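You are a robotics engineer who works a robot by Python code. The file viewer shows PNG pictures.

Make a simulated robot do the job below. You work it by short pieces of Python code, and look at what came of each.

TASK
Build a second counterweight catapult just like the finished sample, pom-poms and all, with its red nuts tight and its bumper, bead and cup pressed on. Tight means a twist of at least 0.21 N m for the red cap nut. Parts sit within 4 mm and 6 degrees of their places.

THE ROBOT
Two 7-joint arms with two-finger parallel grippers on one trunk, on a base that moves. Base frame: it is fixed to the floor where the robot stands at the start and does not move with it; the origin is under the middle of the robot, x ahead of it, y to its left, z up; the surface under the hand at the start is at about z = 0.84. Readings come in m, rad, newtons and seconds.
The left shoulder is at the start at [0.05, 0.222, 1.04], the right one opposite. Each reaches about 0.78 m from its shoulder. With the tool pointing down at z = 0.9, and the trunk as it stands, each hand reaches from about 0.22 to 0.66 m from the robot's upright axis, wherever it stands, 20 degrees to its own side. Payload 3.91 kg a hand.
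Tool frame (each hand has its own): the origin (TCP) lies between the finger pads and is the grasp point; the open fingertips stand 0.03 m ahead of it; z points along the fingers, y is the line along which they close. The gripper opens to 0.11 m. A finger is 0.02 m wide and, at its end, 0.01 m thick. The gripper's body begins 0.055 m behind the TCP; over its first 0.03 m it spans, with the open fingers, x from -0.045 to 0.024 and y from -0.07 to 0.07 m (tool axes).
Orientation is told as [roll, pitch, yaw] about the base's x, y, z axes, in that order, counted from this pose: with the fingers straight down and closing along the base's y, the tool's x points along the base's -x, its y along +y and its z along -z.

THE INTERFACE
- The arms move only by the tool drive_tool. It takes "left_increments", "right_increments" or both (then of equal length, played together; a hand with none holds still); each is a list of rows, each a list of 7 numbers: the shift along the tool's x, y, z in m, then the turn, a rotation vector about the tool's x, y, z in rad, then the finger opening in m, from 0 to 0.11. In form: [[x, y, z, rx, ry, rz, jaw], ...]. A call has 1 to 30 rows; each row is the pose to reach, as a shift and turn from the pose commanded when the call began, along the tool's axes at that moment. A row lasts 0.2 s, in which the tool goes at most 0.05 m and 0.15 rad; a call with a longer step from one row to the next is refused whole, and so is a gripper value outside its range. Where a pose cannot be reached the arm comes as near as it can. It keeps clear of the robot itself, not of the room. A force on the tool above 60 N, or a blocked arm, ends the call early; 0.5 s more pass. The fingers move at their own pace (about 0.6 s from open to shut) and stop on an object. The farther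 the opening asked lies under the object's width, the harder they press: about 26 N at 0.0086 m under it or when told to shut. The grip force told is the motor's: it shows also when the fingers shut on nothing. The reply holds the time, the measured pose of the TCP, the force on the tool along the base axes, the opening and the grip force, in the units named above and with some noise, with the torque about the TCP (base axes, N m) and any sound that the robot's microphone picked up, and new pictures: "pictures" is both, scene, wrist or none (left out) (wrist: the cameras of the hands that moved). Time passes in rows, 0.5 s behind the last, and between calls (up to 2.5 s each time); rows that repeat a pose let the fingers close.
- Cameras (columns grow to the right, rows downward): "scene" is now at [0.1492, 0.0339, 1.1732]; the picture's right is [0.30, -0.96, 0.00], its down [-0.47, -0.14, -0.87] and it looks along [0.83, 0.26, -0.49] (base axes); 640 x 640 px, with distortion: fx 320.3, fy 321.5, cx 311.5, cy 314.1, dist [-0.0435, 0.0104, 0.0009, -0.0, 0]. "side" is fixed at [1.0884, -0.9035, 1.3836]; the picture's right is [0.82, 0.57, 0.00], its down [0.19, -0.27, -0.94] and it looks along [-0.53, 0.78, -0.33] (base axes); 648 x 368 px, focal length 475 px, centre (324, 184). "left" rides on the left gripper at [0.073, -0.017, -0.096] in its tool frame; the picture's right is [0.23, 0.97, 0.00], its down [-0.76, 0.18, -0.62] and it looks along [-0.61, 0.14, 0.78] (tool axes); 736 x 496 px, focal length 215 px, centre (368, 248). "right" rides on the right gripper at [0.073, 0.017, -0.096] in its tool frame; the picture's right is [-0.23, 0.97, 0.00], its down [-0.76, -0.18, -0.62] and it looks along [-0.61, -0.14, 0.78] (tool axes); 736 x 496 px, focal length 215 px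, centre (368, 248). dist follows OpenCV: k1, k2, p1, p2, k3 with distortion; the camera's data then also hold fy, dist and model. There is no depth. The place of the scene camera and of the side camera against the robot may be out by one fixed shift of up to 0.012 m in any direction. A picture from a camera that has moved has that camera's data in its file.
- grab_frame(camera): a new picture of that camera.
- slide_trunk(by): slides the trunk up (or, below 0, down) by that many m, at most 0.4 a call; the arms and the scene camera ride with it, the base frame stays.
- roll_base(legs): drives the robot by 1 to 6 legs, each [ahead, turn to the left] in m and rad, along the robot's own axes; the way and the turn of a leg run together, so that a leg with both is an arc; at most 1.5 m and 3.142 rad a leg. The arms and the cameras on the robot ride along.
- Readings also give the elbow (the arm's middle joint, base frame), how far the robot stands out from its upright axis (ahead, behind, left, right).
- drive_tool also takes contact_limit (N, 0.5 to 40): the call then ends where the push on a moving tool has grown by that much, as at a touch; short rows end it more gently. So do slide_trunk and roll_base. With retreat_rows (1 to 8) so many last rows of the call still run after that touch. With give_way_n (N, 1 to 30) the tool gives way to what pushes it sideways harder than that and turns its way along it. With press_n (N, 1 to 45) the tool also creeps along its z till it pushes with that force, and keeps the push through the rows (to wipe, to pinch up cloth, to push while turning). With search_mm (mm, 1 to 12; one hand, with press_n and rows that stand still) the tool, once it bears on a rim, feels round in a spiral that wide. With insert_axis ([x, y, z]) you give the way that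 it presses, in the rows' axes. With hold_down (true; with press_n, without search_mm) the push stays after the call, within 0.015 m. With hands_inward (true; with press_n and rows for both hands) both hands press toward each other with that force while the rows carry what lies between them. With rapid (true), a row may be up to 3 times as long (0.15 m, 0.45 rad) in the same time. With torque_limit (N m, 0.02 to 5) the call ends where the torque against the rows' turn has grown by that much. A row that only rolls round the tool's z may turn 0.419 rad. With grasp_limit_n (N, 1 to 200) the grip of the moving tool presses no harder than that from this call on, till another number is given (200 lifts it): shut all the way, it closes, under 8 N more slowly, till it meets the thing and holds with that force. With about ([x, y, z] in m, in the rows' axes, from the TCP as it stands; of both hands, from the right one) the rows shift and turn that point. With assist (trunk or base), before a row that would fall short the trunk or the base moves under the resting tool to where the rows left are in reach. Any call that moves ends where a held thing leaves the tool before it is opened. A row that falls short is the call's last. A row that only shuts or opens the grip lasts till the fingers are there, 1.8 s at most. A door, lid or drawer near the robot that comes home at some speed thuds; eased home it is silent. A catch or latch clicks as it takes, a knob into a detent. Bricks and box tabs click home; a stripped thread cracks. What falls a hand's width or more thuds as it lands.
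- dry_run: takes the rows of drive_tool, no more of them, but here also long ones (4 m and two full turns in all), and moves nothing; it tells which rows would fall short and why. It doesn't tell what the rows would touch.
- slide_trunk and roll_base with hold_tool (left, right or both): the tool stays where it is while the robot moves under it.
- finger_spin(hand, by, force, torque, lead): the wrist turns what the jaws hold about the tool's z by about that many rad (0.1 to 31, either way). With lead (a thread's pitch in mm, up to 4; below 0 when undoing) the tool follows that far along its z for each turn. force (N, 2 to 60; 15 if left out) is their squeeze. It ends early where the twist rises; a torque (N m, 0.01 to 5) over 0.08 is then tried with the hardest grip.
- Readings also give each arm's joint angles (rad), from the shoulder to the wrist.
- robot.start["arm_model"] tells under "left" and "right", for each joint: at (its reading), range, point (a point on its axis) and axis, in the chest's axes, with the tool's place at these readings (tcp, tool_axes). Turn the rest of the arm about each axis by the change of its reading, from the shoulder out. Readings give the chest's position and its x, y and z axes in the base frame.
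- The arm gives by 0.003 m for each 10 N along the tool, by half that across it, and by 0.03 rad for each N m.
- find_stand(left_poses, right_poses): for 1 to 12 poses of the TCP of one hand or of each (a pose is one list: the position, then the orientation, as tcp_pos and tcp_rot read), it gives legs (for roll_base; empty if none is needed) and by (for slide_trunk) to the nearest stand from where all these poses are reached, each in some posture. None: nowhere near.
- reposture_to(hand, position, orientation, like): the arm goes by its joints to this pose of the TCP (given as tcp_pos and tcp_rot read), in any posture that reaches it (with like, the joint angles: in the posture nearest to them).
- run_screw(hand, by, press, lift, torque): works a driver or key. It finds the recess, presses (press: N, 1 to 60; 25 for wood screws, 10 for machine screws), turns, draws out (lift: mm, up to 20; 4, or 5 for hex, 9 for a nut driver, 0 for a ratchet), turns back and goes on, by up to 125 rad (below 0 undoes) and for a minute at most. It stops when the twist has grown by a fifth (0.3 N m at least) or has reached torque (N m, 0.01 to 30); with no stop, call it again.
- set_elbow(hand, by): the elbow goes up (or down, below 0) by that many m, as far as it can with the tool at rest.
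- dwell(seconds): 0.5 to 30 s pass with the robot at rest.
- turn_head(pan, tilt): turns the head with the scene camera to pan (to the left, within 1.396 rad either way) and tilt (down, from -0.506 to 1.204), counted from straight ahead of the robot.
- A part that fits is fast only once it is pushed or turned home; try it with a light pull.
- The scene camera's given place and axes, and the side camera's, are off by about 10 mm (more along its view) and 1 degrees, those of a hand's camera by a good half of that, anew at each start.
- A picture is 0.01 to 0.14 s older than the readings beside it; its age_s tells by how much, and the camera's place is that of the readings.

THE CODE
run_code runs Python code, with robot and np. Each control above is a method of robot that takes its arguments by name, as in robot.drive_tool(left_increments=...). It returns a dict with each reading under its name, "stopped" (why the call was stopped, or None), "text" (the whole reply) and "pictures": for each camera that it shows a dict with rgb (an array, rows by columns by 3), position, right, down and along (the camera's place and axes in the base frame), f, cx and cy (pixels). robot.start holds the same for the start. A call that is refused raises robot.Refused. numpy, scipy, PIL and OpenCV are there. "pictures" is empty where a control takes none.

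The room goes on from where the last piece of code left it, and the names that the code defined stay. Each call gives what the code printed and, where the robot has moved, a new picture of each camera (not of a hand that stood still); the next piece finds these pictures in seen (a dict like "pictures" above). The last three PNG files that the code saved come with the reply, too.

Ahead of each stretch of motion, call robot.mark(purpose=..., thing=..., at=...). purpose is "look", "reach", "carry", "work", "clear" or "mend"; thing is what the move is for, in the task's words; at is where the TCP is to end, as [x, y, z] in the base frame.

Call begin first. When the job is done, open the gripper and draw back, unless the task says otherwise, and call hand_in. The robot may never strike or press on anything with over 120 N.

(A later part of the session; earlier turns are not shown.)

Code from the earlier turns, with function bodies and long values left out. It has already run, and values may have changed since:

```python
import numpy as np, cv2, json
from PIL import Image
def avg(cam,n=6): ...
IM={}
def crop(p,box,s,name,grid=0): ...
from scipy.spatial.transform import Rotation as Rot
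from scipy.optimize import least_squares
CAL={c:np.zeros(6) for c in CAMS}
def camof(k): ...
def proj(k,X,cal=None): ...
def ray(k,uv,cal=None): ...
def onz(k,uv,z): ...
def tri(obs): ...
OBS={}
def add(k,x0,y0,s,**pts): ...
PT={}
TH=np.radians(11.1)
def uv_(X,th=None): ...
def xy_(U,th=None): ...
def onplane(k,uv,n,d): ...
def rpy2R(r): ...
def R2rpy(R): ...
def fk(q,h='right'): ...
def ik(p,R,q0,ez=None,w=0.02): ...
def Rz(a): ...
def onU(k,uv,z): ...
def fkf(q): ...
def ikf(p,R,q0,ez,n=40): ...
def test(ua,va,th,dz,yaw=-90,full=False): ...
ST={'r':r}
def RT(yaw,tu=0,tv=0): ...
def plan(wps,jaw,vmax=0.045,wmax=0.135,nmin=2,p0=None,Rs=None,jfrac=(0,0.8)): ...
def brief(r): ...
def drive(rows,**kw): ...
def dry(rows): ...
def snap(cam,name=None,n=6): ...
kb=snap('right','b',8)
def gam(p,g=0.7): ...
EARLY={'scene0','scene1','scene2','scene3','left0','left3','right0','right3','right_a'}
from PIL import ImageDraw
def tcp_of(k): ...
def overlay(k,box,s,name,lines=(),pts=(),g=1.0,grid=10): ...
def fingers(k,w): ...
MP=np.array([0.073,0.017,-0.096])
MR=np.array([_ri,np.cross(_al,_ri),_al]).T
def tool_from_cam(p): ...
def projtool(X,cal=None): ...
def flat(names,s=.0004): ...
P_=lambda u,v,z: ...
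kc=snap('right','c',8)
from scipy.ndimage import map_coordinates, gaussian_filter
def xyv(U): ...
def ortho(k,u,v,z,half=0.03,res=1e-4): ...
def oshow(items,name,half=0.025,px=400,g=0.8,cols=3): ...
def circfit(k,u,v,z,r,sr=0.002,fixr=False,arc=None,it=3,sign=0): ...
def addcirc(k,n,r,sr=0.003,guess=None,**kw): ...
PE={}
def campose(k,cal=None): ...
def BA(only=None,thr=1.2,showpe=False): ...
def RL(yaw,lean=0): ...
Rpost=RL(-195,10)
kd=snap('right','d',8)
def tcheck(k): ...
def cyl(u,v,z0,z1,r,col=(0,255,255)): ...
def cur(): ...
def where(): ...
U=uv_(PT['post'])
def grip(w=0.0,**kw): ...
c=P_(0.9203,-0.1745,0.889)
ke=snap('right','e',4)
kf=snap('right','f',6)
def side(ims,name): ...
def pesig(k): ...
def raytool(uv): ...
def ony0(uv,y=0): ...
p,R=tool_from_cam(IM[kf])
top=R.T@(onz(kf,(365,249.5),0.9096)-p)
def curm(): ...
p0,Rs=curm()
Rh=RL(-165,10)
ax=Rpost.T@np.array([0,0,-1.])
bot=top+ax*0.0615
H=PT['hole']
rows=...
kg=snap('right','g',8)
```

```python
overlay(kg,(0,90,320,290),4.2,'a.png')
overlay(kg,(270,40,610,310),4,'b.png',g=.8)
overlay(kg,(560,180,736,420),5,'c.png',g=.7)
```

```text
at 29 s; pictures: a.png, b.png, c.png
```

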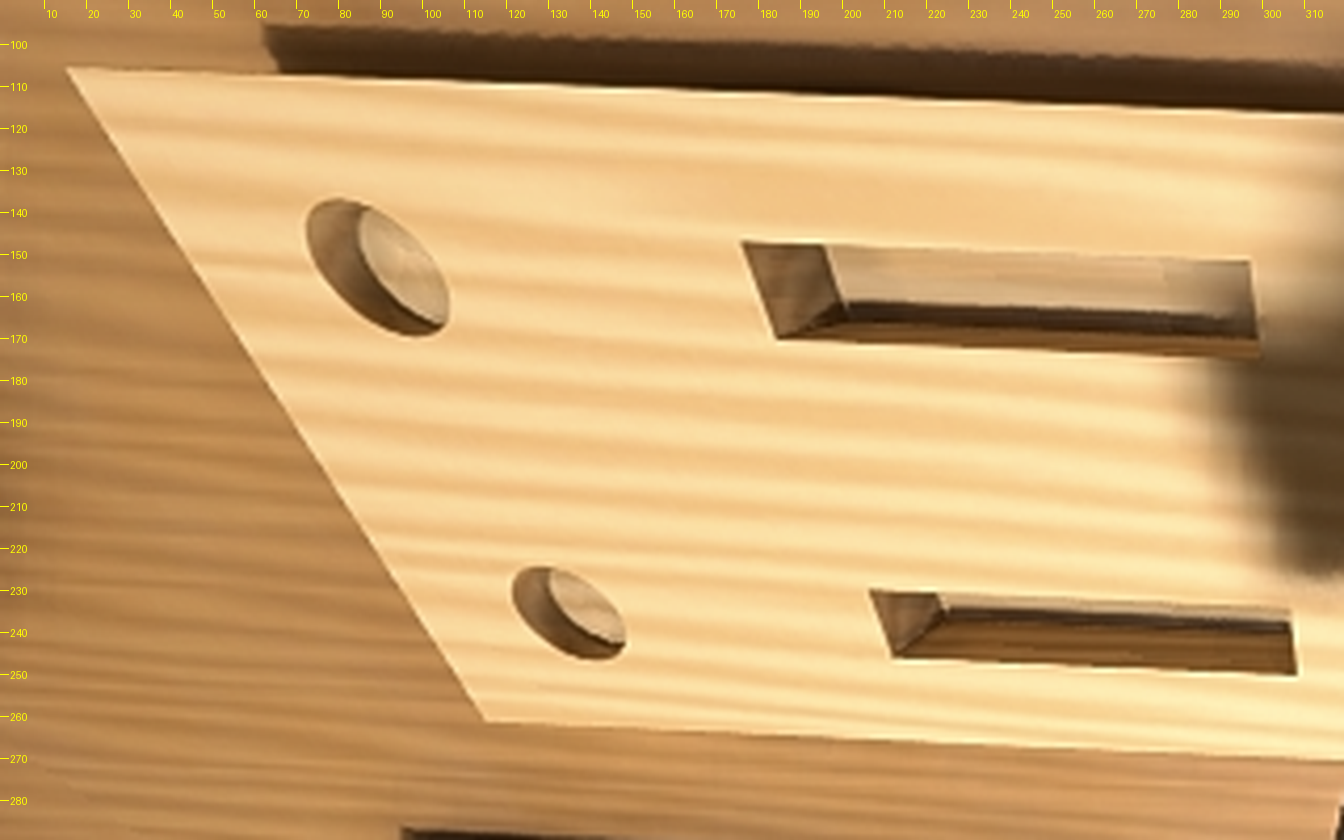

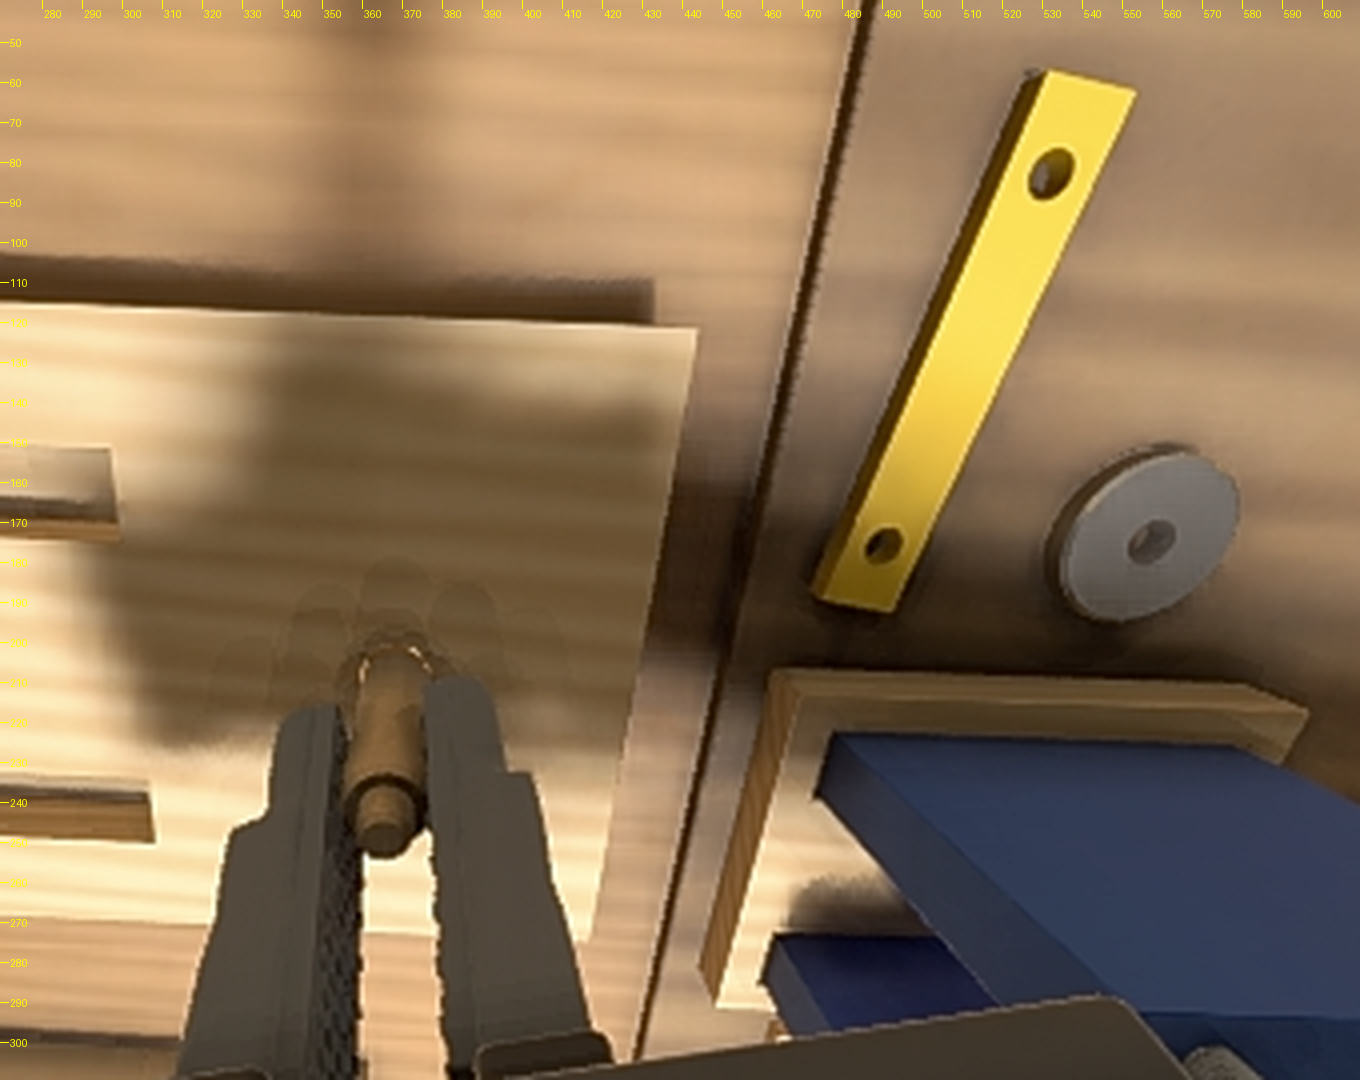

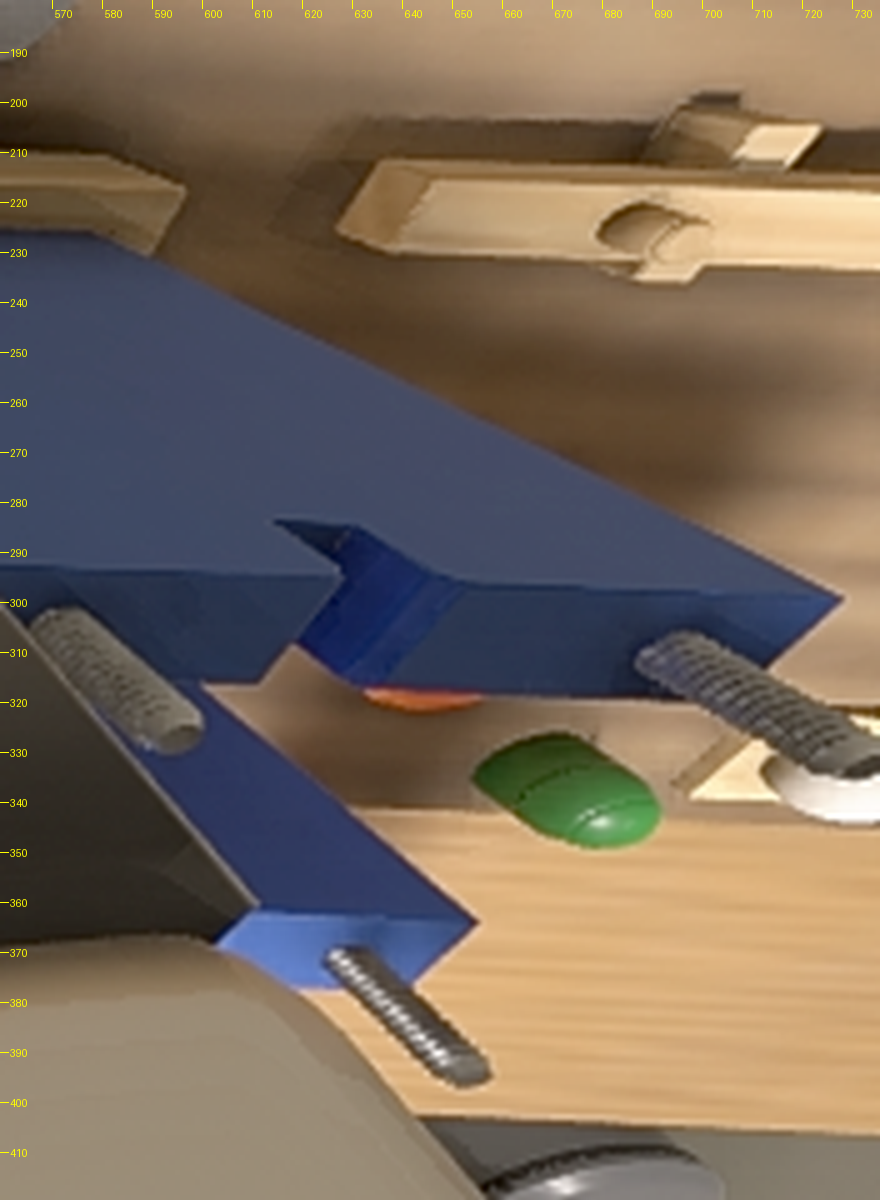

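```python
add(kg,0,90,4.2,bFL=(66,68),bNL=(485,721),slFc=(741,241),slFd=(777,338),slFb=(1251,261),slFa=(1261,358),slNc=(869,589),slNd=(893,657),slNb=(1288,607),slNa=(1298,675),dF=(379,268),dN=(569,614))
add(kg,270,40,4,bFR=(698,328),bNR=(589,940),sBf=(1052,174),sBn=(883,546),w4=(1152,542),hNL=(717,1007))
add(kg,560,180,5,cpeg=(684,241))
BA(only=['hole','bFR','bNR','bFL','bNL','slNa','slNb','slNc','slNd','slFa','slFb','slFc','slFd','dN','dF','sBf','sBn','w4','cpeg','post'],showpe='right_')
def tool_k(k):
    "tool pose in the fitted world, as that picture sees it"
    C,R=campose(k); e=CAL['right']; Rc=MR@cv2.Rodrigues(e[3:6].copy())[0]; Rt=R@Rc.T; return C-Rt@(MP+MR@e[:3]),Rt
p,R=tool_k(kg); print(uv_(p),np.degrees(R2rpy(Rz(-TH)@R)))
H=uv_(PT['hole'])
def tcyl(k,c,ax,r,col=(255,255,0)):
    p,R=tool_k(k); a=np.cross(ax,[0,1,0]); a/=np.linalg.norm(a); b=np.cross(ax,a); t=np.linspace(0,2*np.pi,40)
    return (p+(c+r*np.outer(np.cos(t),a)+r*np.outer(np.sin(t),b))@R.T,col)
top=np.array([0.0052,-0.0003,-0.0013])
for L in (0.055,0.06): print(L,uv_(p+R@(top+ax*L))-H)
ims=[overlay(kg,(340,185,395,265),12,None,g=.6),overlay(kg,(340,185,395,265),12,None,lines=cyl(H[0],H[1],H[2],H[2],.0078)+[tcyl(kg,top,ax,.004),tcyl(kg,top+ax*.008,ax,.007),tcyl(kg,top+ax*.06,ax,.007)],g=.6)]
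side(ims,'a.png')
oshow([(kb,*H,[.0078]),('scene4',*H,[.0078]),('right3',*H,[.0078])],'b.png',half=.015)
```

```text
right [-0.1 -5.9  1.1] [-0.38  0.16  0.25] +- [0.4 0.4 0.7]
right_c [-0.1  0.2  0.2] [ 0.    0.11 -0.02] +- [0.5 0.5 0.5]
right_b [-0.4  0.9  0.3] [0.05 0.02 0.02] +- [0.6 0.6 0.6]
right_g [ 0.4 -0.9 -0.4] [-0.04 -0.06  0.04] +- [0.6 0.6 0.5]
right_d [-0.1 -0.  -0.2] [-0.09 -0.01 -0.02] +- [0.6 0.6 0.6]
tNL [0.603  0.2462 0.8458] [0.7 0.7 0.9] 6 {'right0': 1.2, 'scene4': 1.3}
nut1 [0.6451 0.1134 0.8584] [0.7 0.7 0.9] 7 {'scene4': 1.5}
hole [0.7823 0.3268 0.874 ] [0.8 0.7 0.9] 6 {}
bNR [0.7173 0.2772 0.8736] [0.6 0.6 0.9] 8 {}
cpeg [0.779  0.0592 0.8771] [0.5 0.6 1. ] 4 {}
post [ 0.9198 -0.1743  0.9093] [0.7 0.7 0.9] 5 {}
w4 [0.8122 0.1708 0.8555] [0.5 0.6 0.9] 3 {}
bFR [0.8469 0.2772 0.874 ] [0.6 0.6 0.8] 7 {}
bFL [0.8468 0.5757 0.8742] [1.  1.2 0.9] 5 {}
bNL [0.7177 0.5764 0.8742] [1.  1.1 0.9] 4 {}
dN [0.7476 0.5412 0.8742] [0.9 1.  0.9] 5 {}
dF [0.8175 0.5409 0.8742] [0.9 1.  0.9] 6 {}
sBn [0.8091 0.2253 0.8552] [0.6 0.6 1. ] 2 {}
sBf [0.8723 0.2156 0.8553] [0.6 0.6 1. ] 2 {}
slNa [0.7405 0.3809 0.8745] [0.7 0.7 0.9] 4 {}
slNb [0.7564 0.3816 0.8738] [0.7 0.7 0.9] 4 {}
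slFa [0.8079 0.3809 0.8744] [0.7 0.7 0.9] 5 {}
slFb [0.8241 0.3811 0.874 ] [0.7 0.7 0.9] 5 {}
slFc [0.8243 0.4717 0.8739] [0.8 0.8 0.9] 5 {}
slFd [0.808  0.4715 0.8742] [0.8 0.8 0.9] 5 {}
sbFR [0.632  0.3499 0.9136] [0.7 0.7 1.1] 4 {'scene4': 0.8, 'left0': 1.4}
slNc [0.7565 0.4717 0.874 ] [0.8 0.8 0.9] 4 {}
slNd [0.7403 0.4715 0.8742] [0.9 0.9 0.9] 4 {'scene1': 0.8}
skNR [0.5464 0.3908 0.9939] [1.  1.  1.1] 5 {'scene1': 1.3}
skNL [0.5484 0.444  1.0063] [1.  1.1 1.1] 5 {'scene4': 1.5, 'left_b': 0.8, 'left0': 1.1}
[0.7792 0.3251 0.9428] [   0.2084    9.8179 -165.0065]
0.055 [ 0.0015 -0.0004  0.0159]
0.06 [ 0.0015 -0.0005  0.0109]
at 29 s; pictures: a.png, b.png
```

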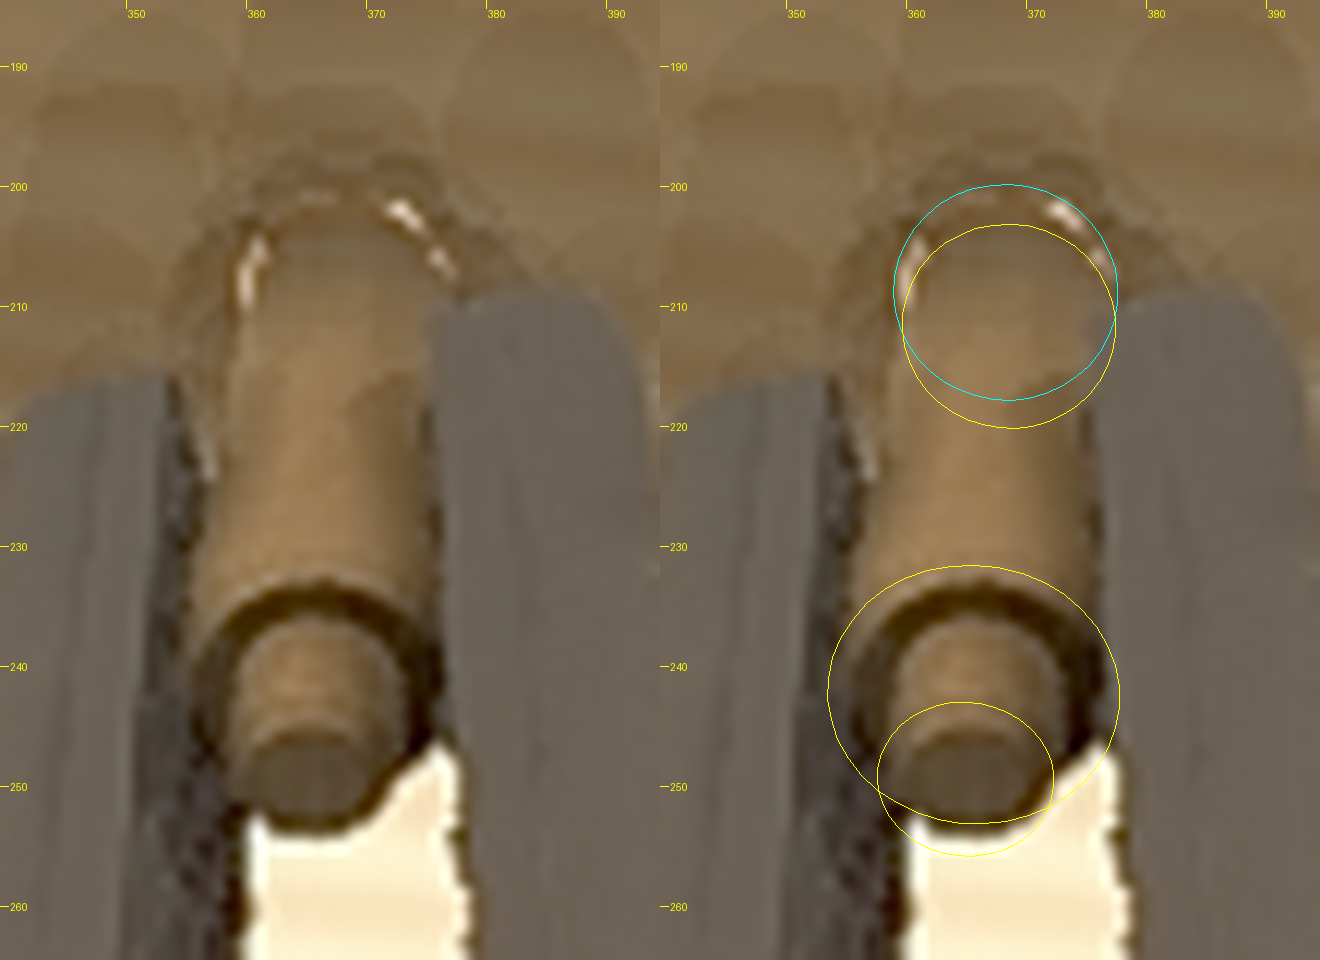

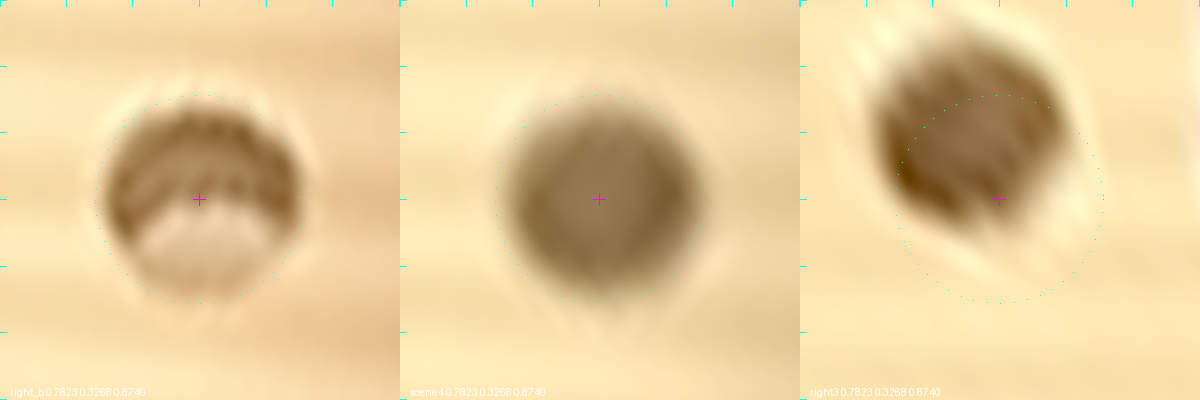

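```python
def rel(steps,jaw=None,R=None):
    "steps: list of table-frame shifts from the present commanded pose"
    if R is None: R=curm()[1]
    j=ST['jaw'] if jaw is None else jaw
    return [list(map(float,np.r_[R.T@xyv(s),0,0,0,j])) for s in steps]
def down(d,dz,step=0.004,first=0.003):
    "sideways correction d within the first mm, then straight down to dz"
    n=max(1,int(np.ceil((dz-first)/step)))
    return [(d[0],d[1],-z) for z in np.linspace(first,dz,n+1)]
robot.mark(purpose='carry',thing='stop post',at=list(P_(0.7777,0.3255,0.91)))
r=drive(rel(down((-0.0018,0.0004),0.04),R=Rh),contact_limit=6); where()
kh=snap('right','h',4); overlay(kh,(310,180,420,290),7,'a.png',g=.6)
```

```text
t 30.4 stop stopped in row 6 (right hand): the force on the tool changed by as much as was asked; the commanded pose now lies on the row's line, as far along as the tool got U [0.7782 0.326  0.9338] rpy [   0.06    9.8  -165.17] F [-0.6 -1.4  2.6] T [ 0.   -0.03 -0.03] w 0.0127 g 25.5
   q [1.758, 0.826, -2.03, 1.251, -1.499, 1.222, 1.052] elb [0.646 0.058 1.188] chest z 1.1592
   >> right joints allow a turn about the tool's z of: [1.92, -4.014]
   >> stops so far: 1
   >> stopped in row 6 (right hand): the force on the tool changed by as much as was asked; the commanded pose now lies on the row's line, as far along as the tool got
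true tcp [0.7785 0.3254 0.934 ] tip [0.7835 0.3267 0.9045] rpy [   0.07    9.95 -165.04]
at 30 s; pictures: scene, right, side, a.png
```

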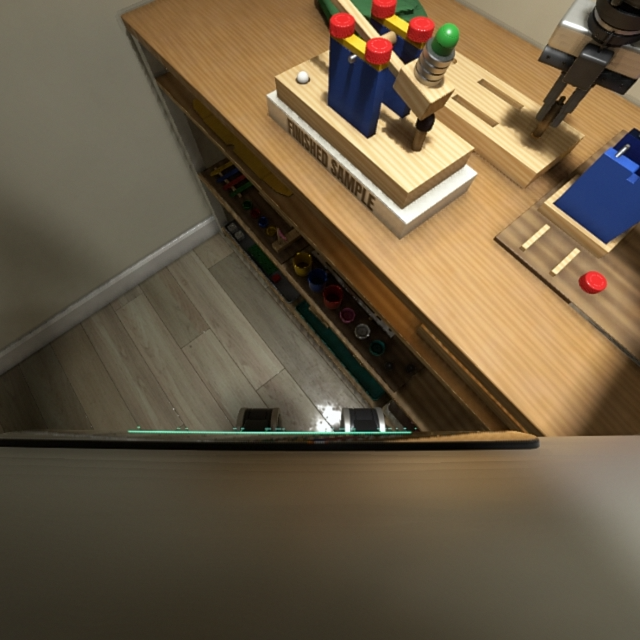

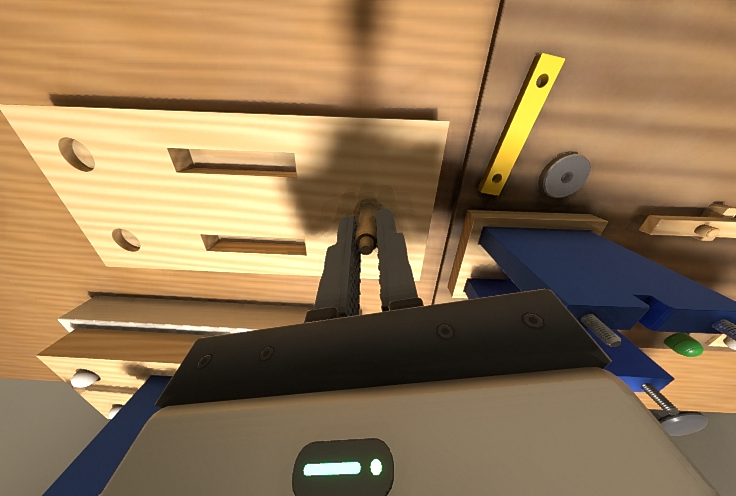

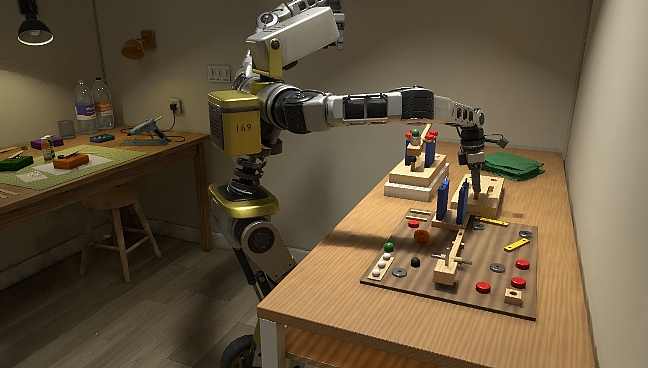

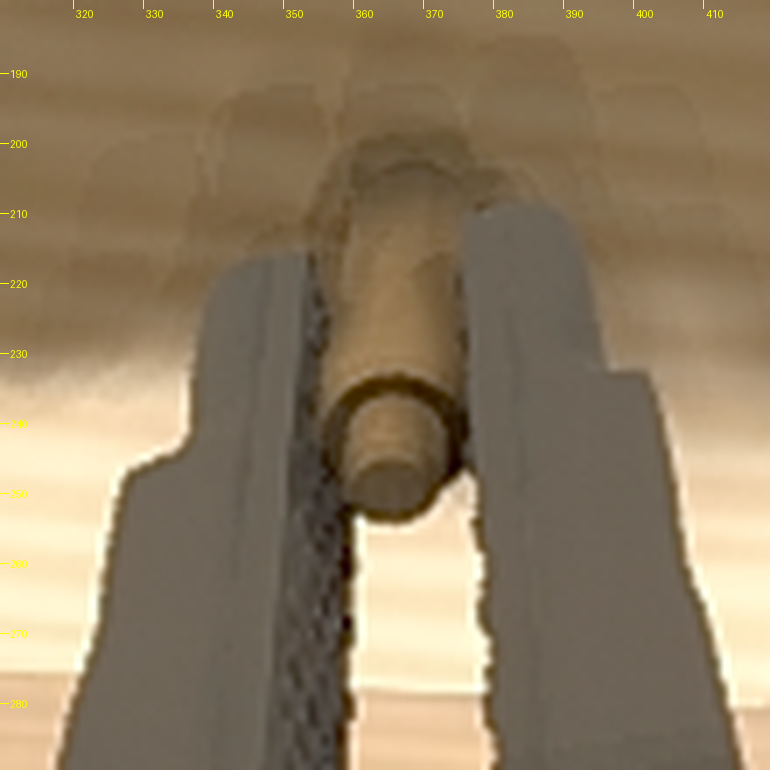

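```python
def seg(a,b,n=None,trim=0.08):
    a=np.array(a,float); b=np.array(b,float); n=n or max(4,int(np.linalg.norm(b-a)/.004))
    t=np.linspace(trim,1-trim,n)[:,None]; d=(b-a)/np.linalg.norm(b-a); return a+t*(b-a),np.tile(d,(n,1))
def circ(c,r,n=24):
    t=np.linspace(0,2*np.pi,n,endpoint=False); return np.array(c)+r*np.c_[np.cos(t),np.sin(t),0*t],np.c_[-np.sin(t),np.cos(t),0*t]
def rect(u0,u1,v0,v1,z):
    C=[(u0,v0,z),(u1,v0,z),(u1,v1,z),(u0,v1,z)]; return [seg(C[i],C[(i+1)%4]) for i in range(4)]
def cat(L): return np.vstack([l[0] for l in L]),np.vstack([l[1] for l in L])
def handmask(k,w=None):
    m=np.zeros((496,736),np.uint8)
    cv2.fillPoly(m,[np.array([(95,496),(150,410),(195,332),(556,283),(618,365),(725,496)])],1)
    w=IM[k].get('w',0.02)
    for s in (-1,1):
        X=np.array([(x,s*y,z) for x in (-.012,.012) for (y,z) in [(w/2-.002,.033),(w/2+.013,.033),(w/2+.02,.008),(w/2+.024,-.06),(w/2-.002,-.06)]])
        cv2.fillConvexPoly(m,cv2.convexHull(projtool(X).astype(np.int32)),1)
    return m
def edgemeas(k,X,D,sr,mask=None,gmin=4,cal=None):
    "X,D in table frame; gives index, normal, measured pixel, strength"
    if '_A' not in IM[k]: IM[k]['_A']=(255*(IM[k]['rgb']/255.)**1.0).astype(np.float32)
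    A=IM[k]['_A']; p=proj(k,xyv(X),cal); t=proj(k,xyv(X+D*1e-4),cal)-p; t/=np.linalg.norm(t,axis=1)[:,None]; nrm=np.c_[-t[:,1],t[:,0]]
    s=np.arange(-sr-1,sr+1.01,.125)
    S=0
    for o in (-1,0,1):
        q=(p[:,None]+s[None,:,None]*nrm[:,None]+o*t[:,None]).astype(np.float32); S=S+cv2.remap(A,q[...,0],q[...,1],cv2.INTER_CUBIC)/3
    G=np.linalg.norm(np.gradient(gaussian_filter(S,(0,4,0)),axis=1),axis=2)*8
    j=G[:,8:-8].argmax(1)+8; g=G[np.arange(len(p)),j]; H_,W_=A.shape[:2]
    C,R=campose(k,cal)
    ok=(j>8)&(j<len(s)-9)&(g>gmin)&(p[:,0]>4)&(p[:,0]<W_-5)&(p[:,1]>4)&(p[:,1]<H_-5)&((xyv(X)-C)@R[:,2]>0.02)
    if mask is not None:
        pi=np.clip(np.round(p).astype(int),0,[W_-1,H_-1]); ok&=mask[pi[:,1],pi[:,0]]==0
    return np.nonzero(ok)[0],nrm,p+s[j][:,None]*nrm,g
def register(k,model,srs=(5,3,1.5,1.2),sig=(.0015,.002),name=None,box=None,s=3):
    X,D=model; mask=handmask(k) if k.startswith('right') else None
    d=PE.get(k,np.zeros(6)).copy(); sg=np.r_[[sig[0]]*3,[sig[1]]*3]
    for sr in srs:
        PE[k]=d; i,nrm,m,g=edgemeas(k,X,D,sr,mask); Xw=xyv(X[i])
        def f(x):
            PE[k]=x; return np.r_[((proj(k,Xw)-m[i])*nrm[i]).sum(1)/.6,x/sg]
        fs=max(sr/3,.5)
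        def loss(z):
            rho=np.array([np.log1p(z),1/(1+z),-1/(1+z)**2]); rho[:,-6:]=[z[-6:],np.ones(6),np.zeros(6)]; return rho
        so=least_squares(f,d,loss=loss,f_scale=fs,x_scale=.001); d=so.x
    PE[k]=d; e=f(d)[:-6]*.6
    print('reg',k,'n',len(i),'med px',round(float(np.median(np.abs(e))),2),'inl',round(float((np.abs(e)<.6).mean()),2),'shift',np.round(uv_(d[:3])*1e3,1),np.round(np.degrees(uv_(d[3:])),2))
    if name:
        box=box or (0,0,736,400); im=crop(IM[k],box,s,None,20); dr=ImageDraw.Draw(im)
        for q,ee in zip((proj(k,Xw)+.5-box[:2])*s,e): dr.ellipse([q[0]-1,q[1]-1,q[0]+1,q[1]+1],fill=(0,255,0) if abs(ee)<.6 else (255,0,255))
        im.save(name)
BU,BV,BZ=0.7822,0.4265,0.8740
def basemodel(slots=(1,1),dimples=(1,1)):
    L=rect(BU-.0647,BU+.0647,BV-.1494,BV+.1494,BZ)
    for s,o in zip((-1,1),slots):
        if o: L+=rect(BU+s*.0339-.00805,BU+s*.0339+.00805,BV-.0453,BV+.0453,BZ)
    for s,o in zip((-1,1),dimples):
        if o: L.append(circ((BU+s*.0349,BV+.1145,BZ),.0109))
    return cat(L)
def snap(cam,name=None,n=6):
    k=cam+'_'+name; IM[k]=avg(cam,n); PE.pop(k,None); r=ST['r']
    IM[k]['tcp']=(np.array(r['right_tcp_pos']),rpy2R(r['right_tcp_rot'])); IM[k]['w']=r['right_gripper_width']; return k
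IM[kg]['w']=IM[kh]['w']=0.0127
print(circfit(kg,BU+.035,BV+.1145,BZ,.011),circfit(kg,BU-.035,BV+.1145,BZ,.011))
register(kg,basemodel()); register(kh,basemodel(),name='a.png',box=(0,60,480,320))
H=np.array([BU,BV-.0997,BZ])
for k in (kg,kh):
    p,R=tool_k(k); print(uv_(p),np.degrees(R2rpy(Rz(-TH)@R)),uv_(p+R@(top+ax*.062))-H)
ims=[overlay(kh,(340,185,395,265),12,None,g=.6),overlay(kh,(340,185,395,265),12,None,lines=cyl(H[0],H[1],H[2],H[2],.0073)+[tcyl(kh,top,ax,.0035),tcyl(kh,top+ax*.008,ax,.0065),tcyl(kh,top+ax*.062,ax,.0065)],g=.6)]
side(ims,'b.png')
```

```text
(array([0.817 , 0.5412, 0.874 ]), np.float64(0.011452332288581139), 0.04851098150004084, 70) (array([0.7472, 0.5414, 0.874 ]), np.float64(0.011409266909913167), 0.062431408909733276, 72)
reg right_g n 333 med px 0.17 inl 0.92 shift [ 0.3 -0.7 -0.6] [-0.08 -0.04  0.08]
reg right_h n 331 med px 0.18 inl 0.89 shift [ 0.4  0.5 -0.5] [-0.11  0.    0.06]
[0.7793 0.3252 0.9426] [   0.2407    9.7973 -164.9599] [ 0.0016 -0.0003  0.0087]
[0.7789 0.3256 0.9335] [   0.1742    9.9228 -164.9613] [ 0.0013  0.0002 -0.0004]
at 30 s; pictures: a.png, b.png
```

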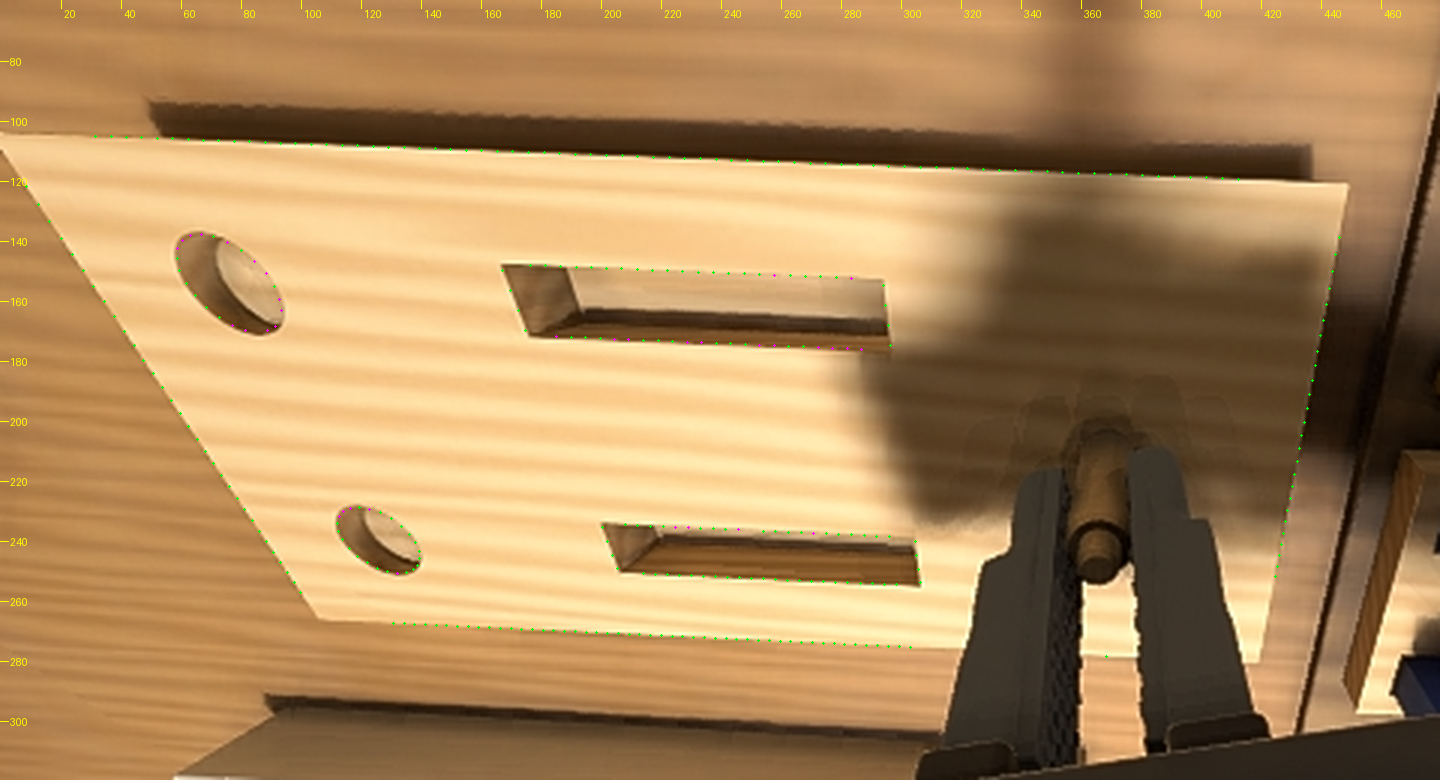

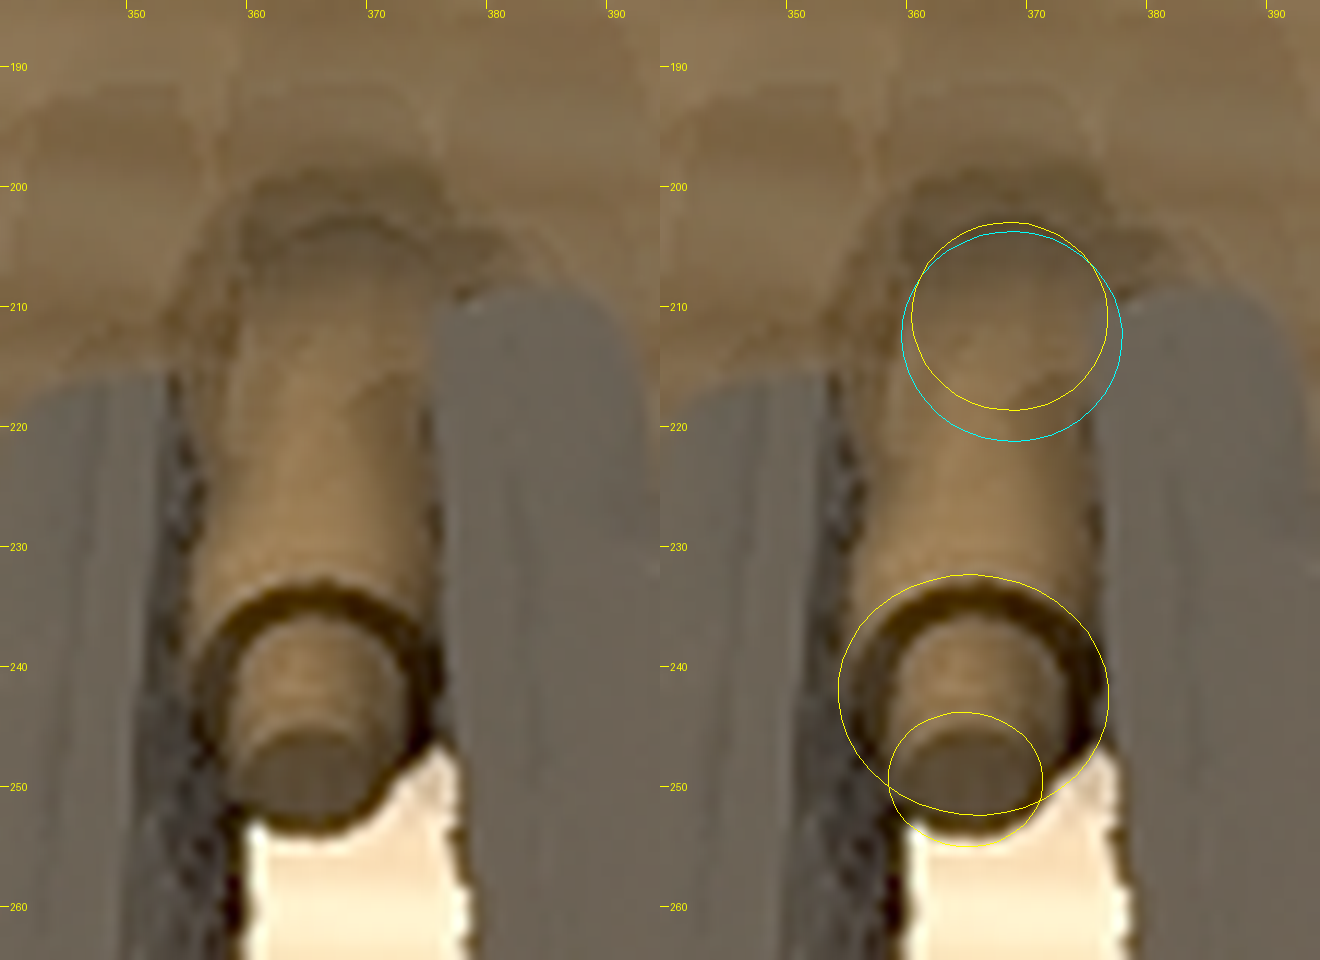

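```python
st=[(-0.0009,0,0.0005),(-0.0017,0,0.0007),(-0.0017,0,0.0003)]+[(-0.0017,0,-z) for z in np.arange(0.002,0.032,0.004)]
r=drive(rel(st,R=Rh),contact_limit=7)
kh=snap('right','h2',4); register(kh,basemodel())
p,R=tool_k(kh); print(uv_(p),np.degrees(R2rpy(Rz(-TH)@R)),uv_(p+R@(top+ax*.062))-H)
overlay(kh,(310,180,420,290),7,'a.png',g=.6)
```

```text
t 33.2 stop stopped in row 11 (right hand): the force on the tool changed by as much as was asked; the commanded pose now lies on the row's line, as far along as the tool got U [0.7782 0.3262 0.9127] rpy [   0.06    9.8  -165.17] F [ 0.2 -0.2  1.2] T [0.01 0.01 0.  ] w 0.0127 g 26.3
   q [1.717, 0.822, -2.032, 1.253, -1.517, 1.185, 1.066] elb [0.644 0.059 1.182] chest z 1.1592
   >> right joints allow a turn about the tool's z of: [1.92, -4.014]
   >> stops so far: 1
   >> stopped in row 11 (right hand): the force on the tool changed by as much as was asked; the commanded pose now lies on the row's line, as far along as the tool got
reg right_h2 n 314 med px 0.18 inl 0.88 shift [ 0.3  0.6 -0.5] [-0.1  -0.03  0.14]
[0.7767 0.3253 0.9136] [   0.157     9.8849 -164.9847] [-0.0009 -0.0002 -0.0202]
at 33 s; pictures: scene, right, side, a.png
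```

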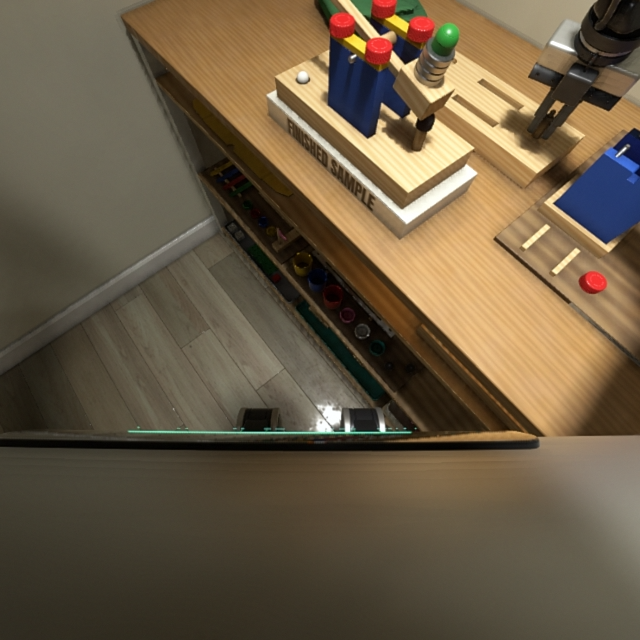

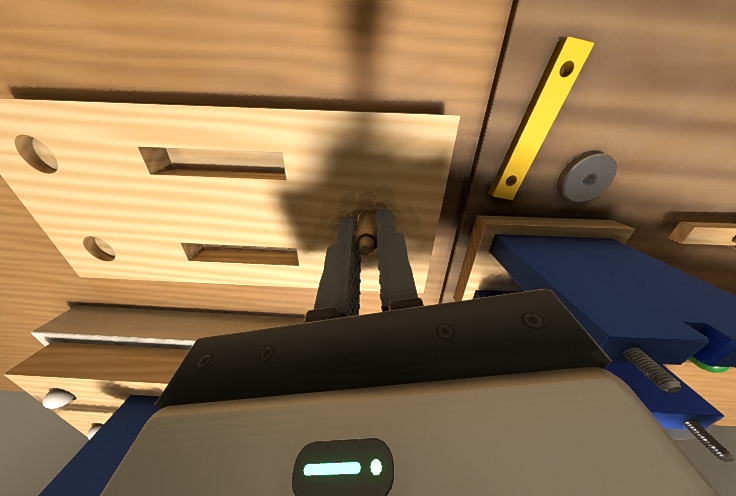

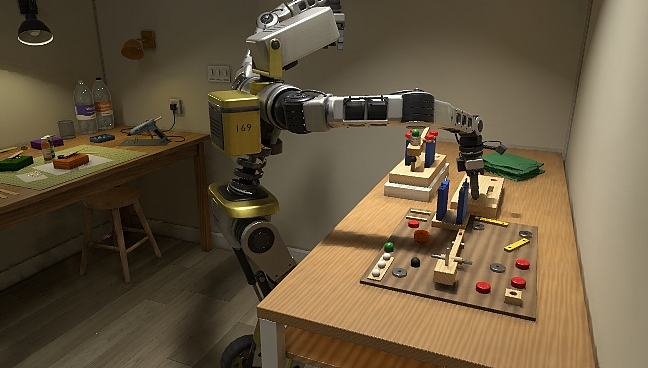

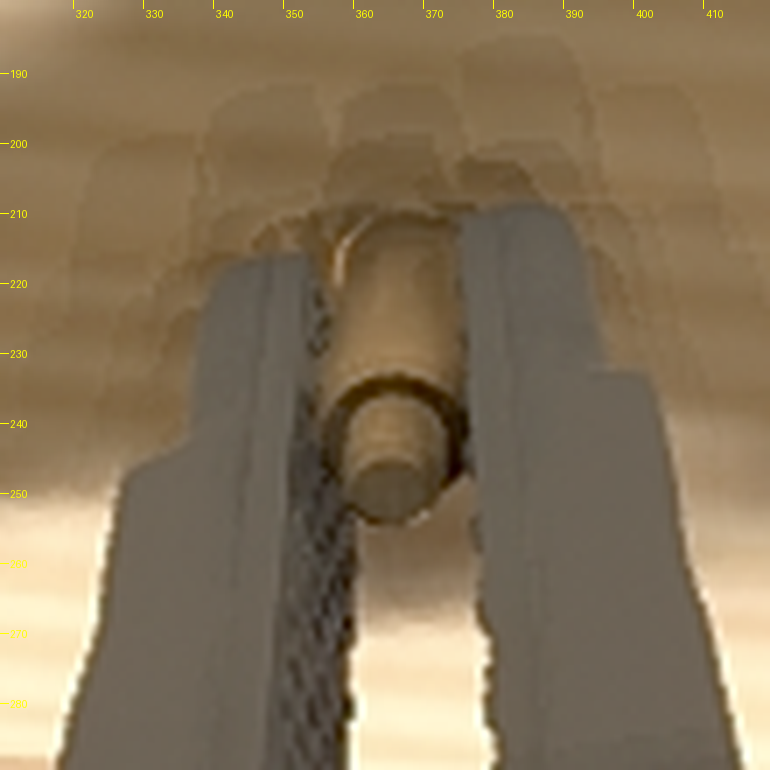

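```python
def dome(P):
    u,v,z0,r,h=P[:5]; t=np.linspace(0,2*np.pi,48,endpoint=False); pr=[(r,z0)]+[(r*np.cos(a),z0+h-r+r*np.sin(a)) for a in np.linspace(0,np.pi/2,9)]
    return np.vstack([np.c_[u+a*np.cos(t),v+a*np.sin(t),np.full(48,z)] for a,z in pr])
def ball(P):
    u,v,z,r=P[:4]; t=np.linspace(0,2*np.pi,48,endpoint=False)
    return np.vstack([np.c_[u+r*np.cos(a)*np.cos(t),v+r*np.cos(a)*np.sin(t),np.full(48,z+r*np.sin(a))] for a in np.linspace(-1.5,1.5,21)])
def puck(P):
    u,v,z0,r,h=P[:5]; t=np.linspace(0,2*np.pi,72,endpoint=False); c=0.0008
    return np.vstack([np.c_[u+a*np.cos(t),v+a*np.sin(t),np.full(72,z)] for a,z in [(r-c,z0),(r,z0+c),(r,z0+h-c),(r-c,z0+h)]])
ANG=np.linspace(0,2*np.pi,48,endpoint=False); DIR=np.c_[np.cos(ANG),np.sin(ANG)]
def support(q):
    s=q@DIR.T; w=np.exp((s-s.max(0))/.03); return s.max(0),(w.T@q)/w.sum(0)[:,None]
def silfit(ks,shape,P0,free,srs=(3,2,1.2),name=None,chan=None,mask=True,sc=10,tw=lambda X:xyv(X),pj=None):
    P=np.array(P0,float); free=list(free); pj=pj or (lambda k,X:proj(k,tw(X)))
    for sr in srs:
        M=[]
        for k in ks:
            A=IM[k]['rgb'].astype(np.float32)
            if chan is not None: A=chan(A)[...,None].repeat(3,2).astype(np.float32)
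            h,p=support(pj(k,shape(P))); s=np.arange(-sr-1,sr+1.01,.125)
            q=(p[:,None]+s[None,:,None]*DIR[:,None]).astype(np.float32); S=cv2.remap(A,q[...,0],q[...,1],cv2.INTER_CUBIC)
            D=np.gradient(gaussian_filter(S,(.5,3,0),mode=('wrap','nearest','nearest')),axis=1)*8
            G=np.linalg.norm(D,axis=2) if chan is None else np.maximum(-D[...,0],0)
            j=G[:,8:-8].argmax(1)+8; g=G[np.arange(48),j]; ok=(j>8)&(j<len(s)-9)&(g>0.3*np.median(g))
            if mask and k.startswith('right'):
                pi=np.clip(np.round(p).astype(int),0,[735,495]); ok&=handmask(k)[pi[:,1],pi[:,0]]==0
            M.append((k,(p*DIR).sum(1)+s[j],ok))
        def f(x):
            Q=P.copy(); Q[free]=x; X=shape(Q)
            return np.concatenate([(support(pj(k,X))[0]-m)[ok] for k,m,ok in M])
        so=least_squares(f,P[free],loss='cauchy',f_scale=.4,x_scale=.001,diff_step=None); P[free]=so.x
    print('sil',P,'med',round(float(np.median(np.abs(so.fun))),2),'n',len(so.fun))
    if name:
        T=[]
        for k in ks:
            h,p=support(pj(k,shape(P))); c=np.round(p.mean(0)).astype(int); hw=int(np.ptp(p,axis=0).max()*.5+8); s=360/(2*hw)
            box=(c[0]-hw,c[1]-hw,c[0]+hw,c[1]+hw); im=crop(gam(IM[k],.7),box,s,None).resize((360,360)); d=ImageDraw.Draw(im)
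            for q in (p+.5-box[:2])*s: d.ellipse([q[0]-1,q[1]-1,q[0]+1,q[1]+1],fill=(0,255,255))
            T.append(im)
        side(T,name)
    return P
TZ=0.8458
BUMP=silfit(['scene0','right_c','right0','left0'],dome,[0.703,-0.105,TZ,0.0105,0.02],[0,1,3,4],name='a.png',chan=lambda A:-A.mean(2))
BEAD=silfit(['scene0','right_c','right3','left0',kg],dome,[0.625,-0.057,TZ,0.0115,0.024],[0,1,3,4],name='b.png',chan=lambda A:A[...,1]-A[...,0])
```

```text
sil [ 0.7041 -0.1071  0.8458  0.0099  0.0214] med 0.21 n 119
sil [ 0.626  -0.058   0.8458  0.0101  0.0232] med 0.29 n 180
at 33 s; pictures: a.png, b.png
```

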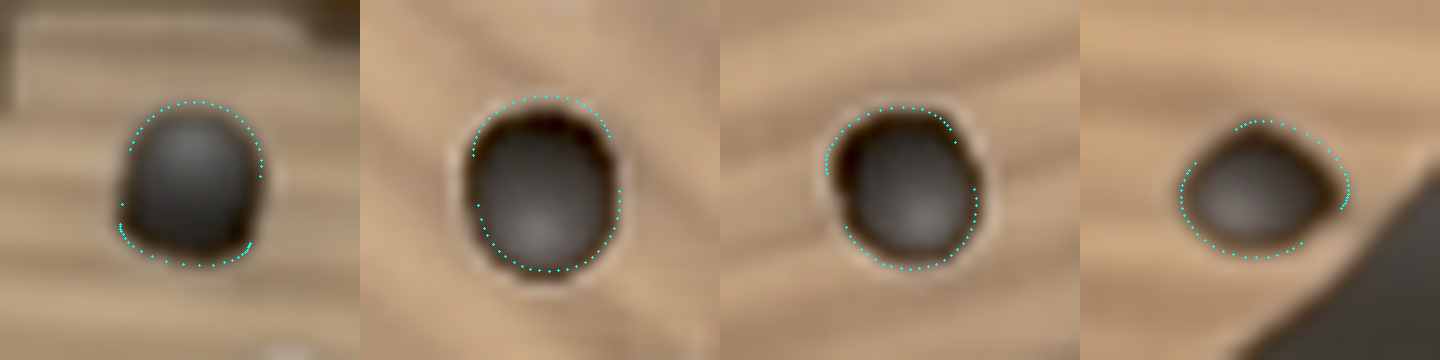

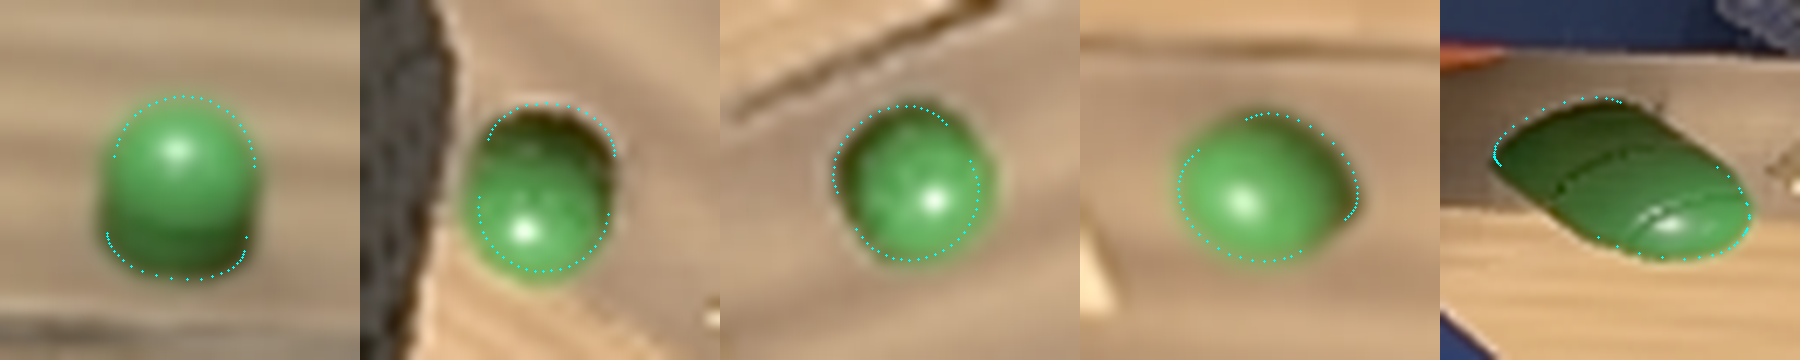

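```python
def leave(jaw,wps,k=None,jaw2=None,vmax=0.045,go=True,**kw):
    "open in place, then go through the waypoints, in one call"
    p0,Rs=tool_k(k) if k else curm()
    ST['jaw']=jaw
    W=[w(p0,Rs) if callable(w) else w for w in wps]
    rows=[[0,0,0,0,0,0,float(jaw)]]+plan(W,jaw2,p0=p0,Rs=Rs,vmax=vmax,jfrac=(0.35,0.8),**kw)
    d=dry(rows)
    if 'every row is in reach' not in d['text']: print('NOT RUN'); return
    return drive(rows)
def up(dz,du=0,dv=0): return lambda p,R:(p+xyv((du,dv,dz)),R)
def goto(wps,jaw=None,k=None,vmax=0.045,kw={},**pk):
    p0,Rs=tool_k(k) if k else curm()
    W=[w(p0,Rs) if callable(w) else w for w in wps]
    rows=plan(W,jaw,p0=p0,Rs=Rs,vmax=vmax,**pk)
    d=dry(rows)
    if 'every row is in reach' not in d['text']: print('NOT RUN'); return
    return drive(rows,**kw)
robot.mark(purpose='reach',thing='black bumper',at=list(P_(0.704,-0.107,0.878)))
Rb=RT(-165)
leave(0.038,[up(0.045),(P_(0.775,0.29,1.03),RL(-165,6)),(P_(0.745,0.17,1.055),Rb),(P_(0.71,-0.04,1.0),Rb),(P_(0.704,-0.107,0.92),Rb)],k=kh)
ki=snap('right','i',6)
overlay(ki,(100,0,636,330),2.4,'b.png',pts=[PT[n] for n in PT if uv_(PT[n])[1]<0.25],g=.9)
```

```text
dry: 17 every row is in reach
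t 37.2 stop None U [ 0.6996 -0.1045  0.9175] rpy [  -0.11   -0.06 -165.  ] F [ 0.4 -0.6  0. ] T [ 0.01  0.01 -0.03] w 0.0378 g 0.1
   q [1.782, 2.19, -1.822, 1.895, -1.71, 1.534, 0.361] elb [ 0.452 -0.259  1.119] chest z 1.1573
   >> right joints allow a turn about the tool's z of: [2.618, -3.316]
   >> stops so far: 1
at 37 s; pictures: scene, right, side, b.png
```

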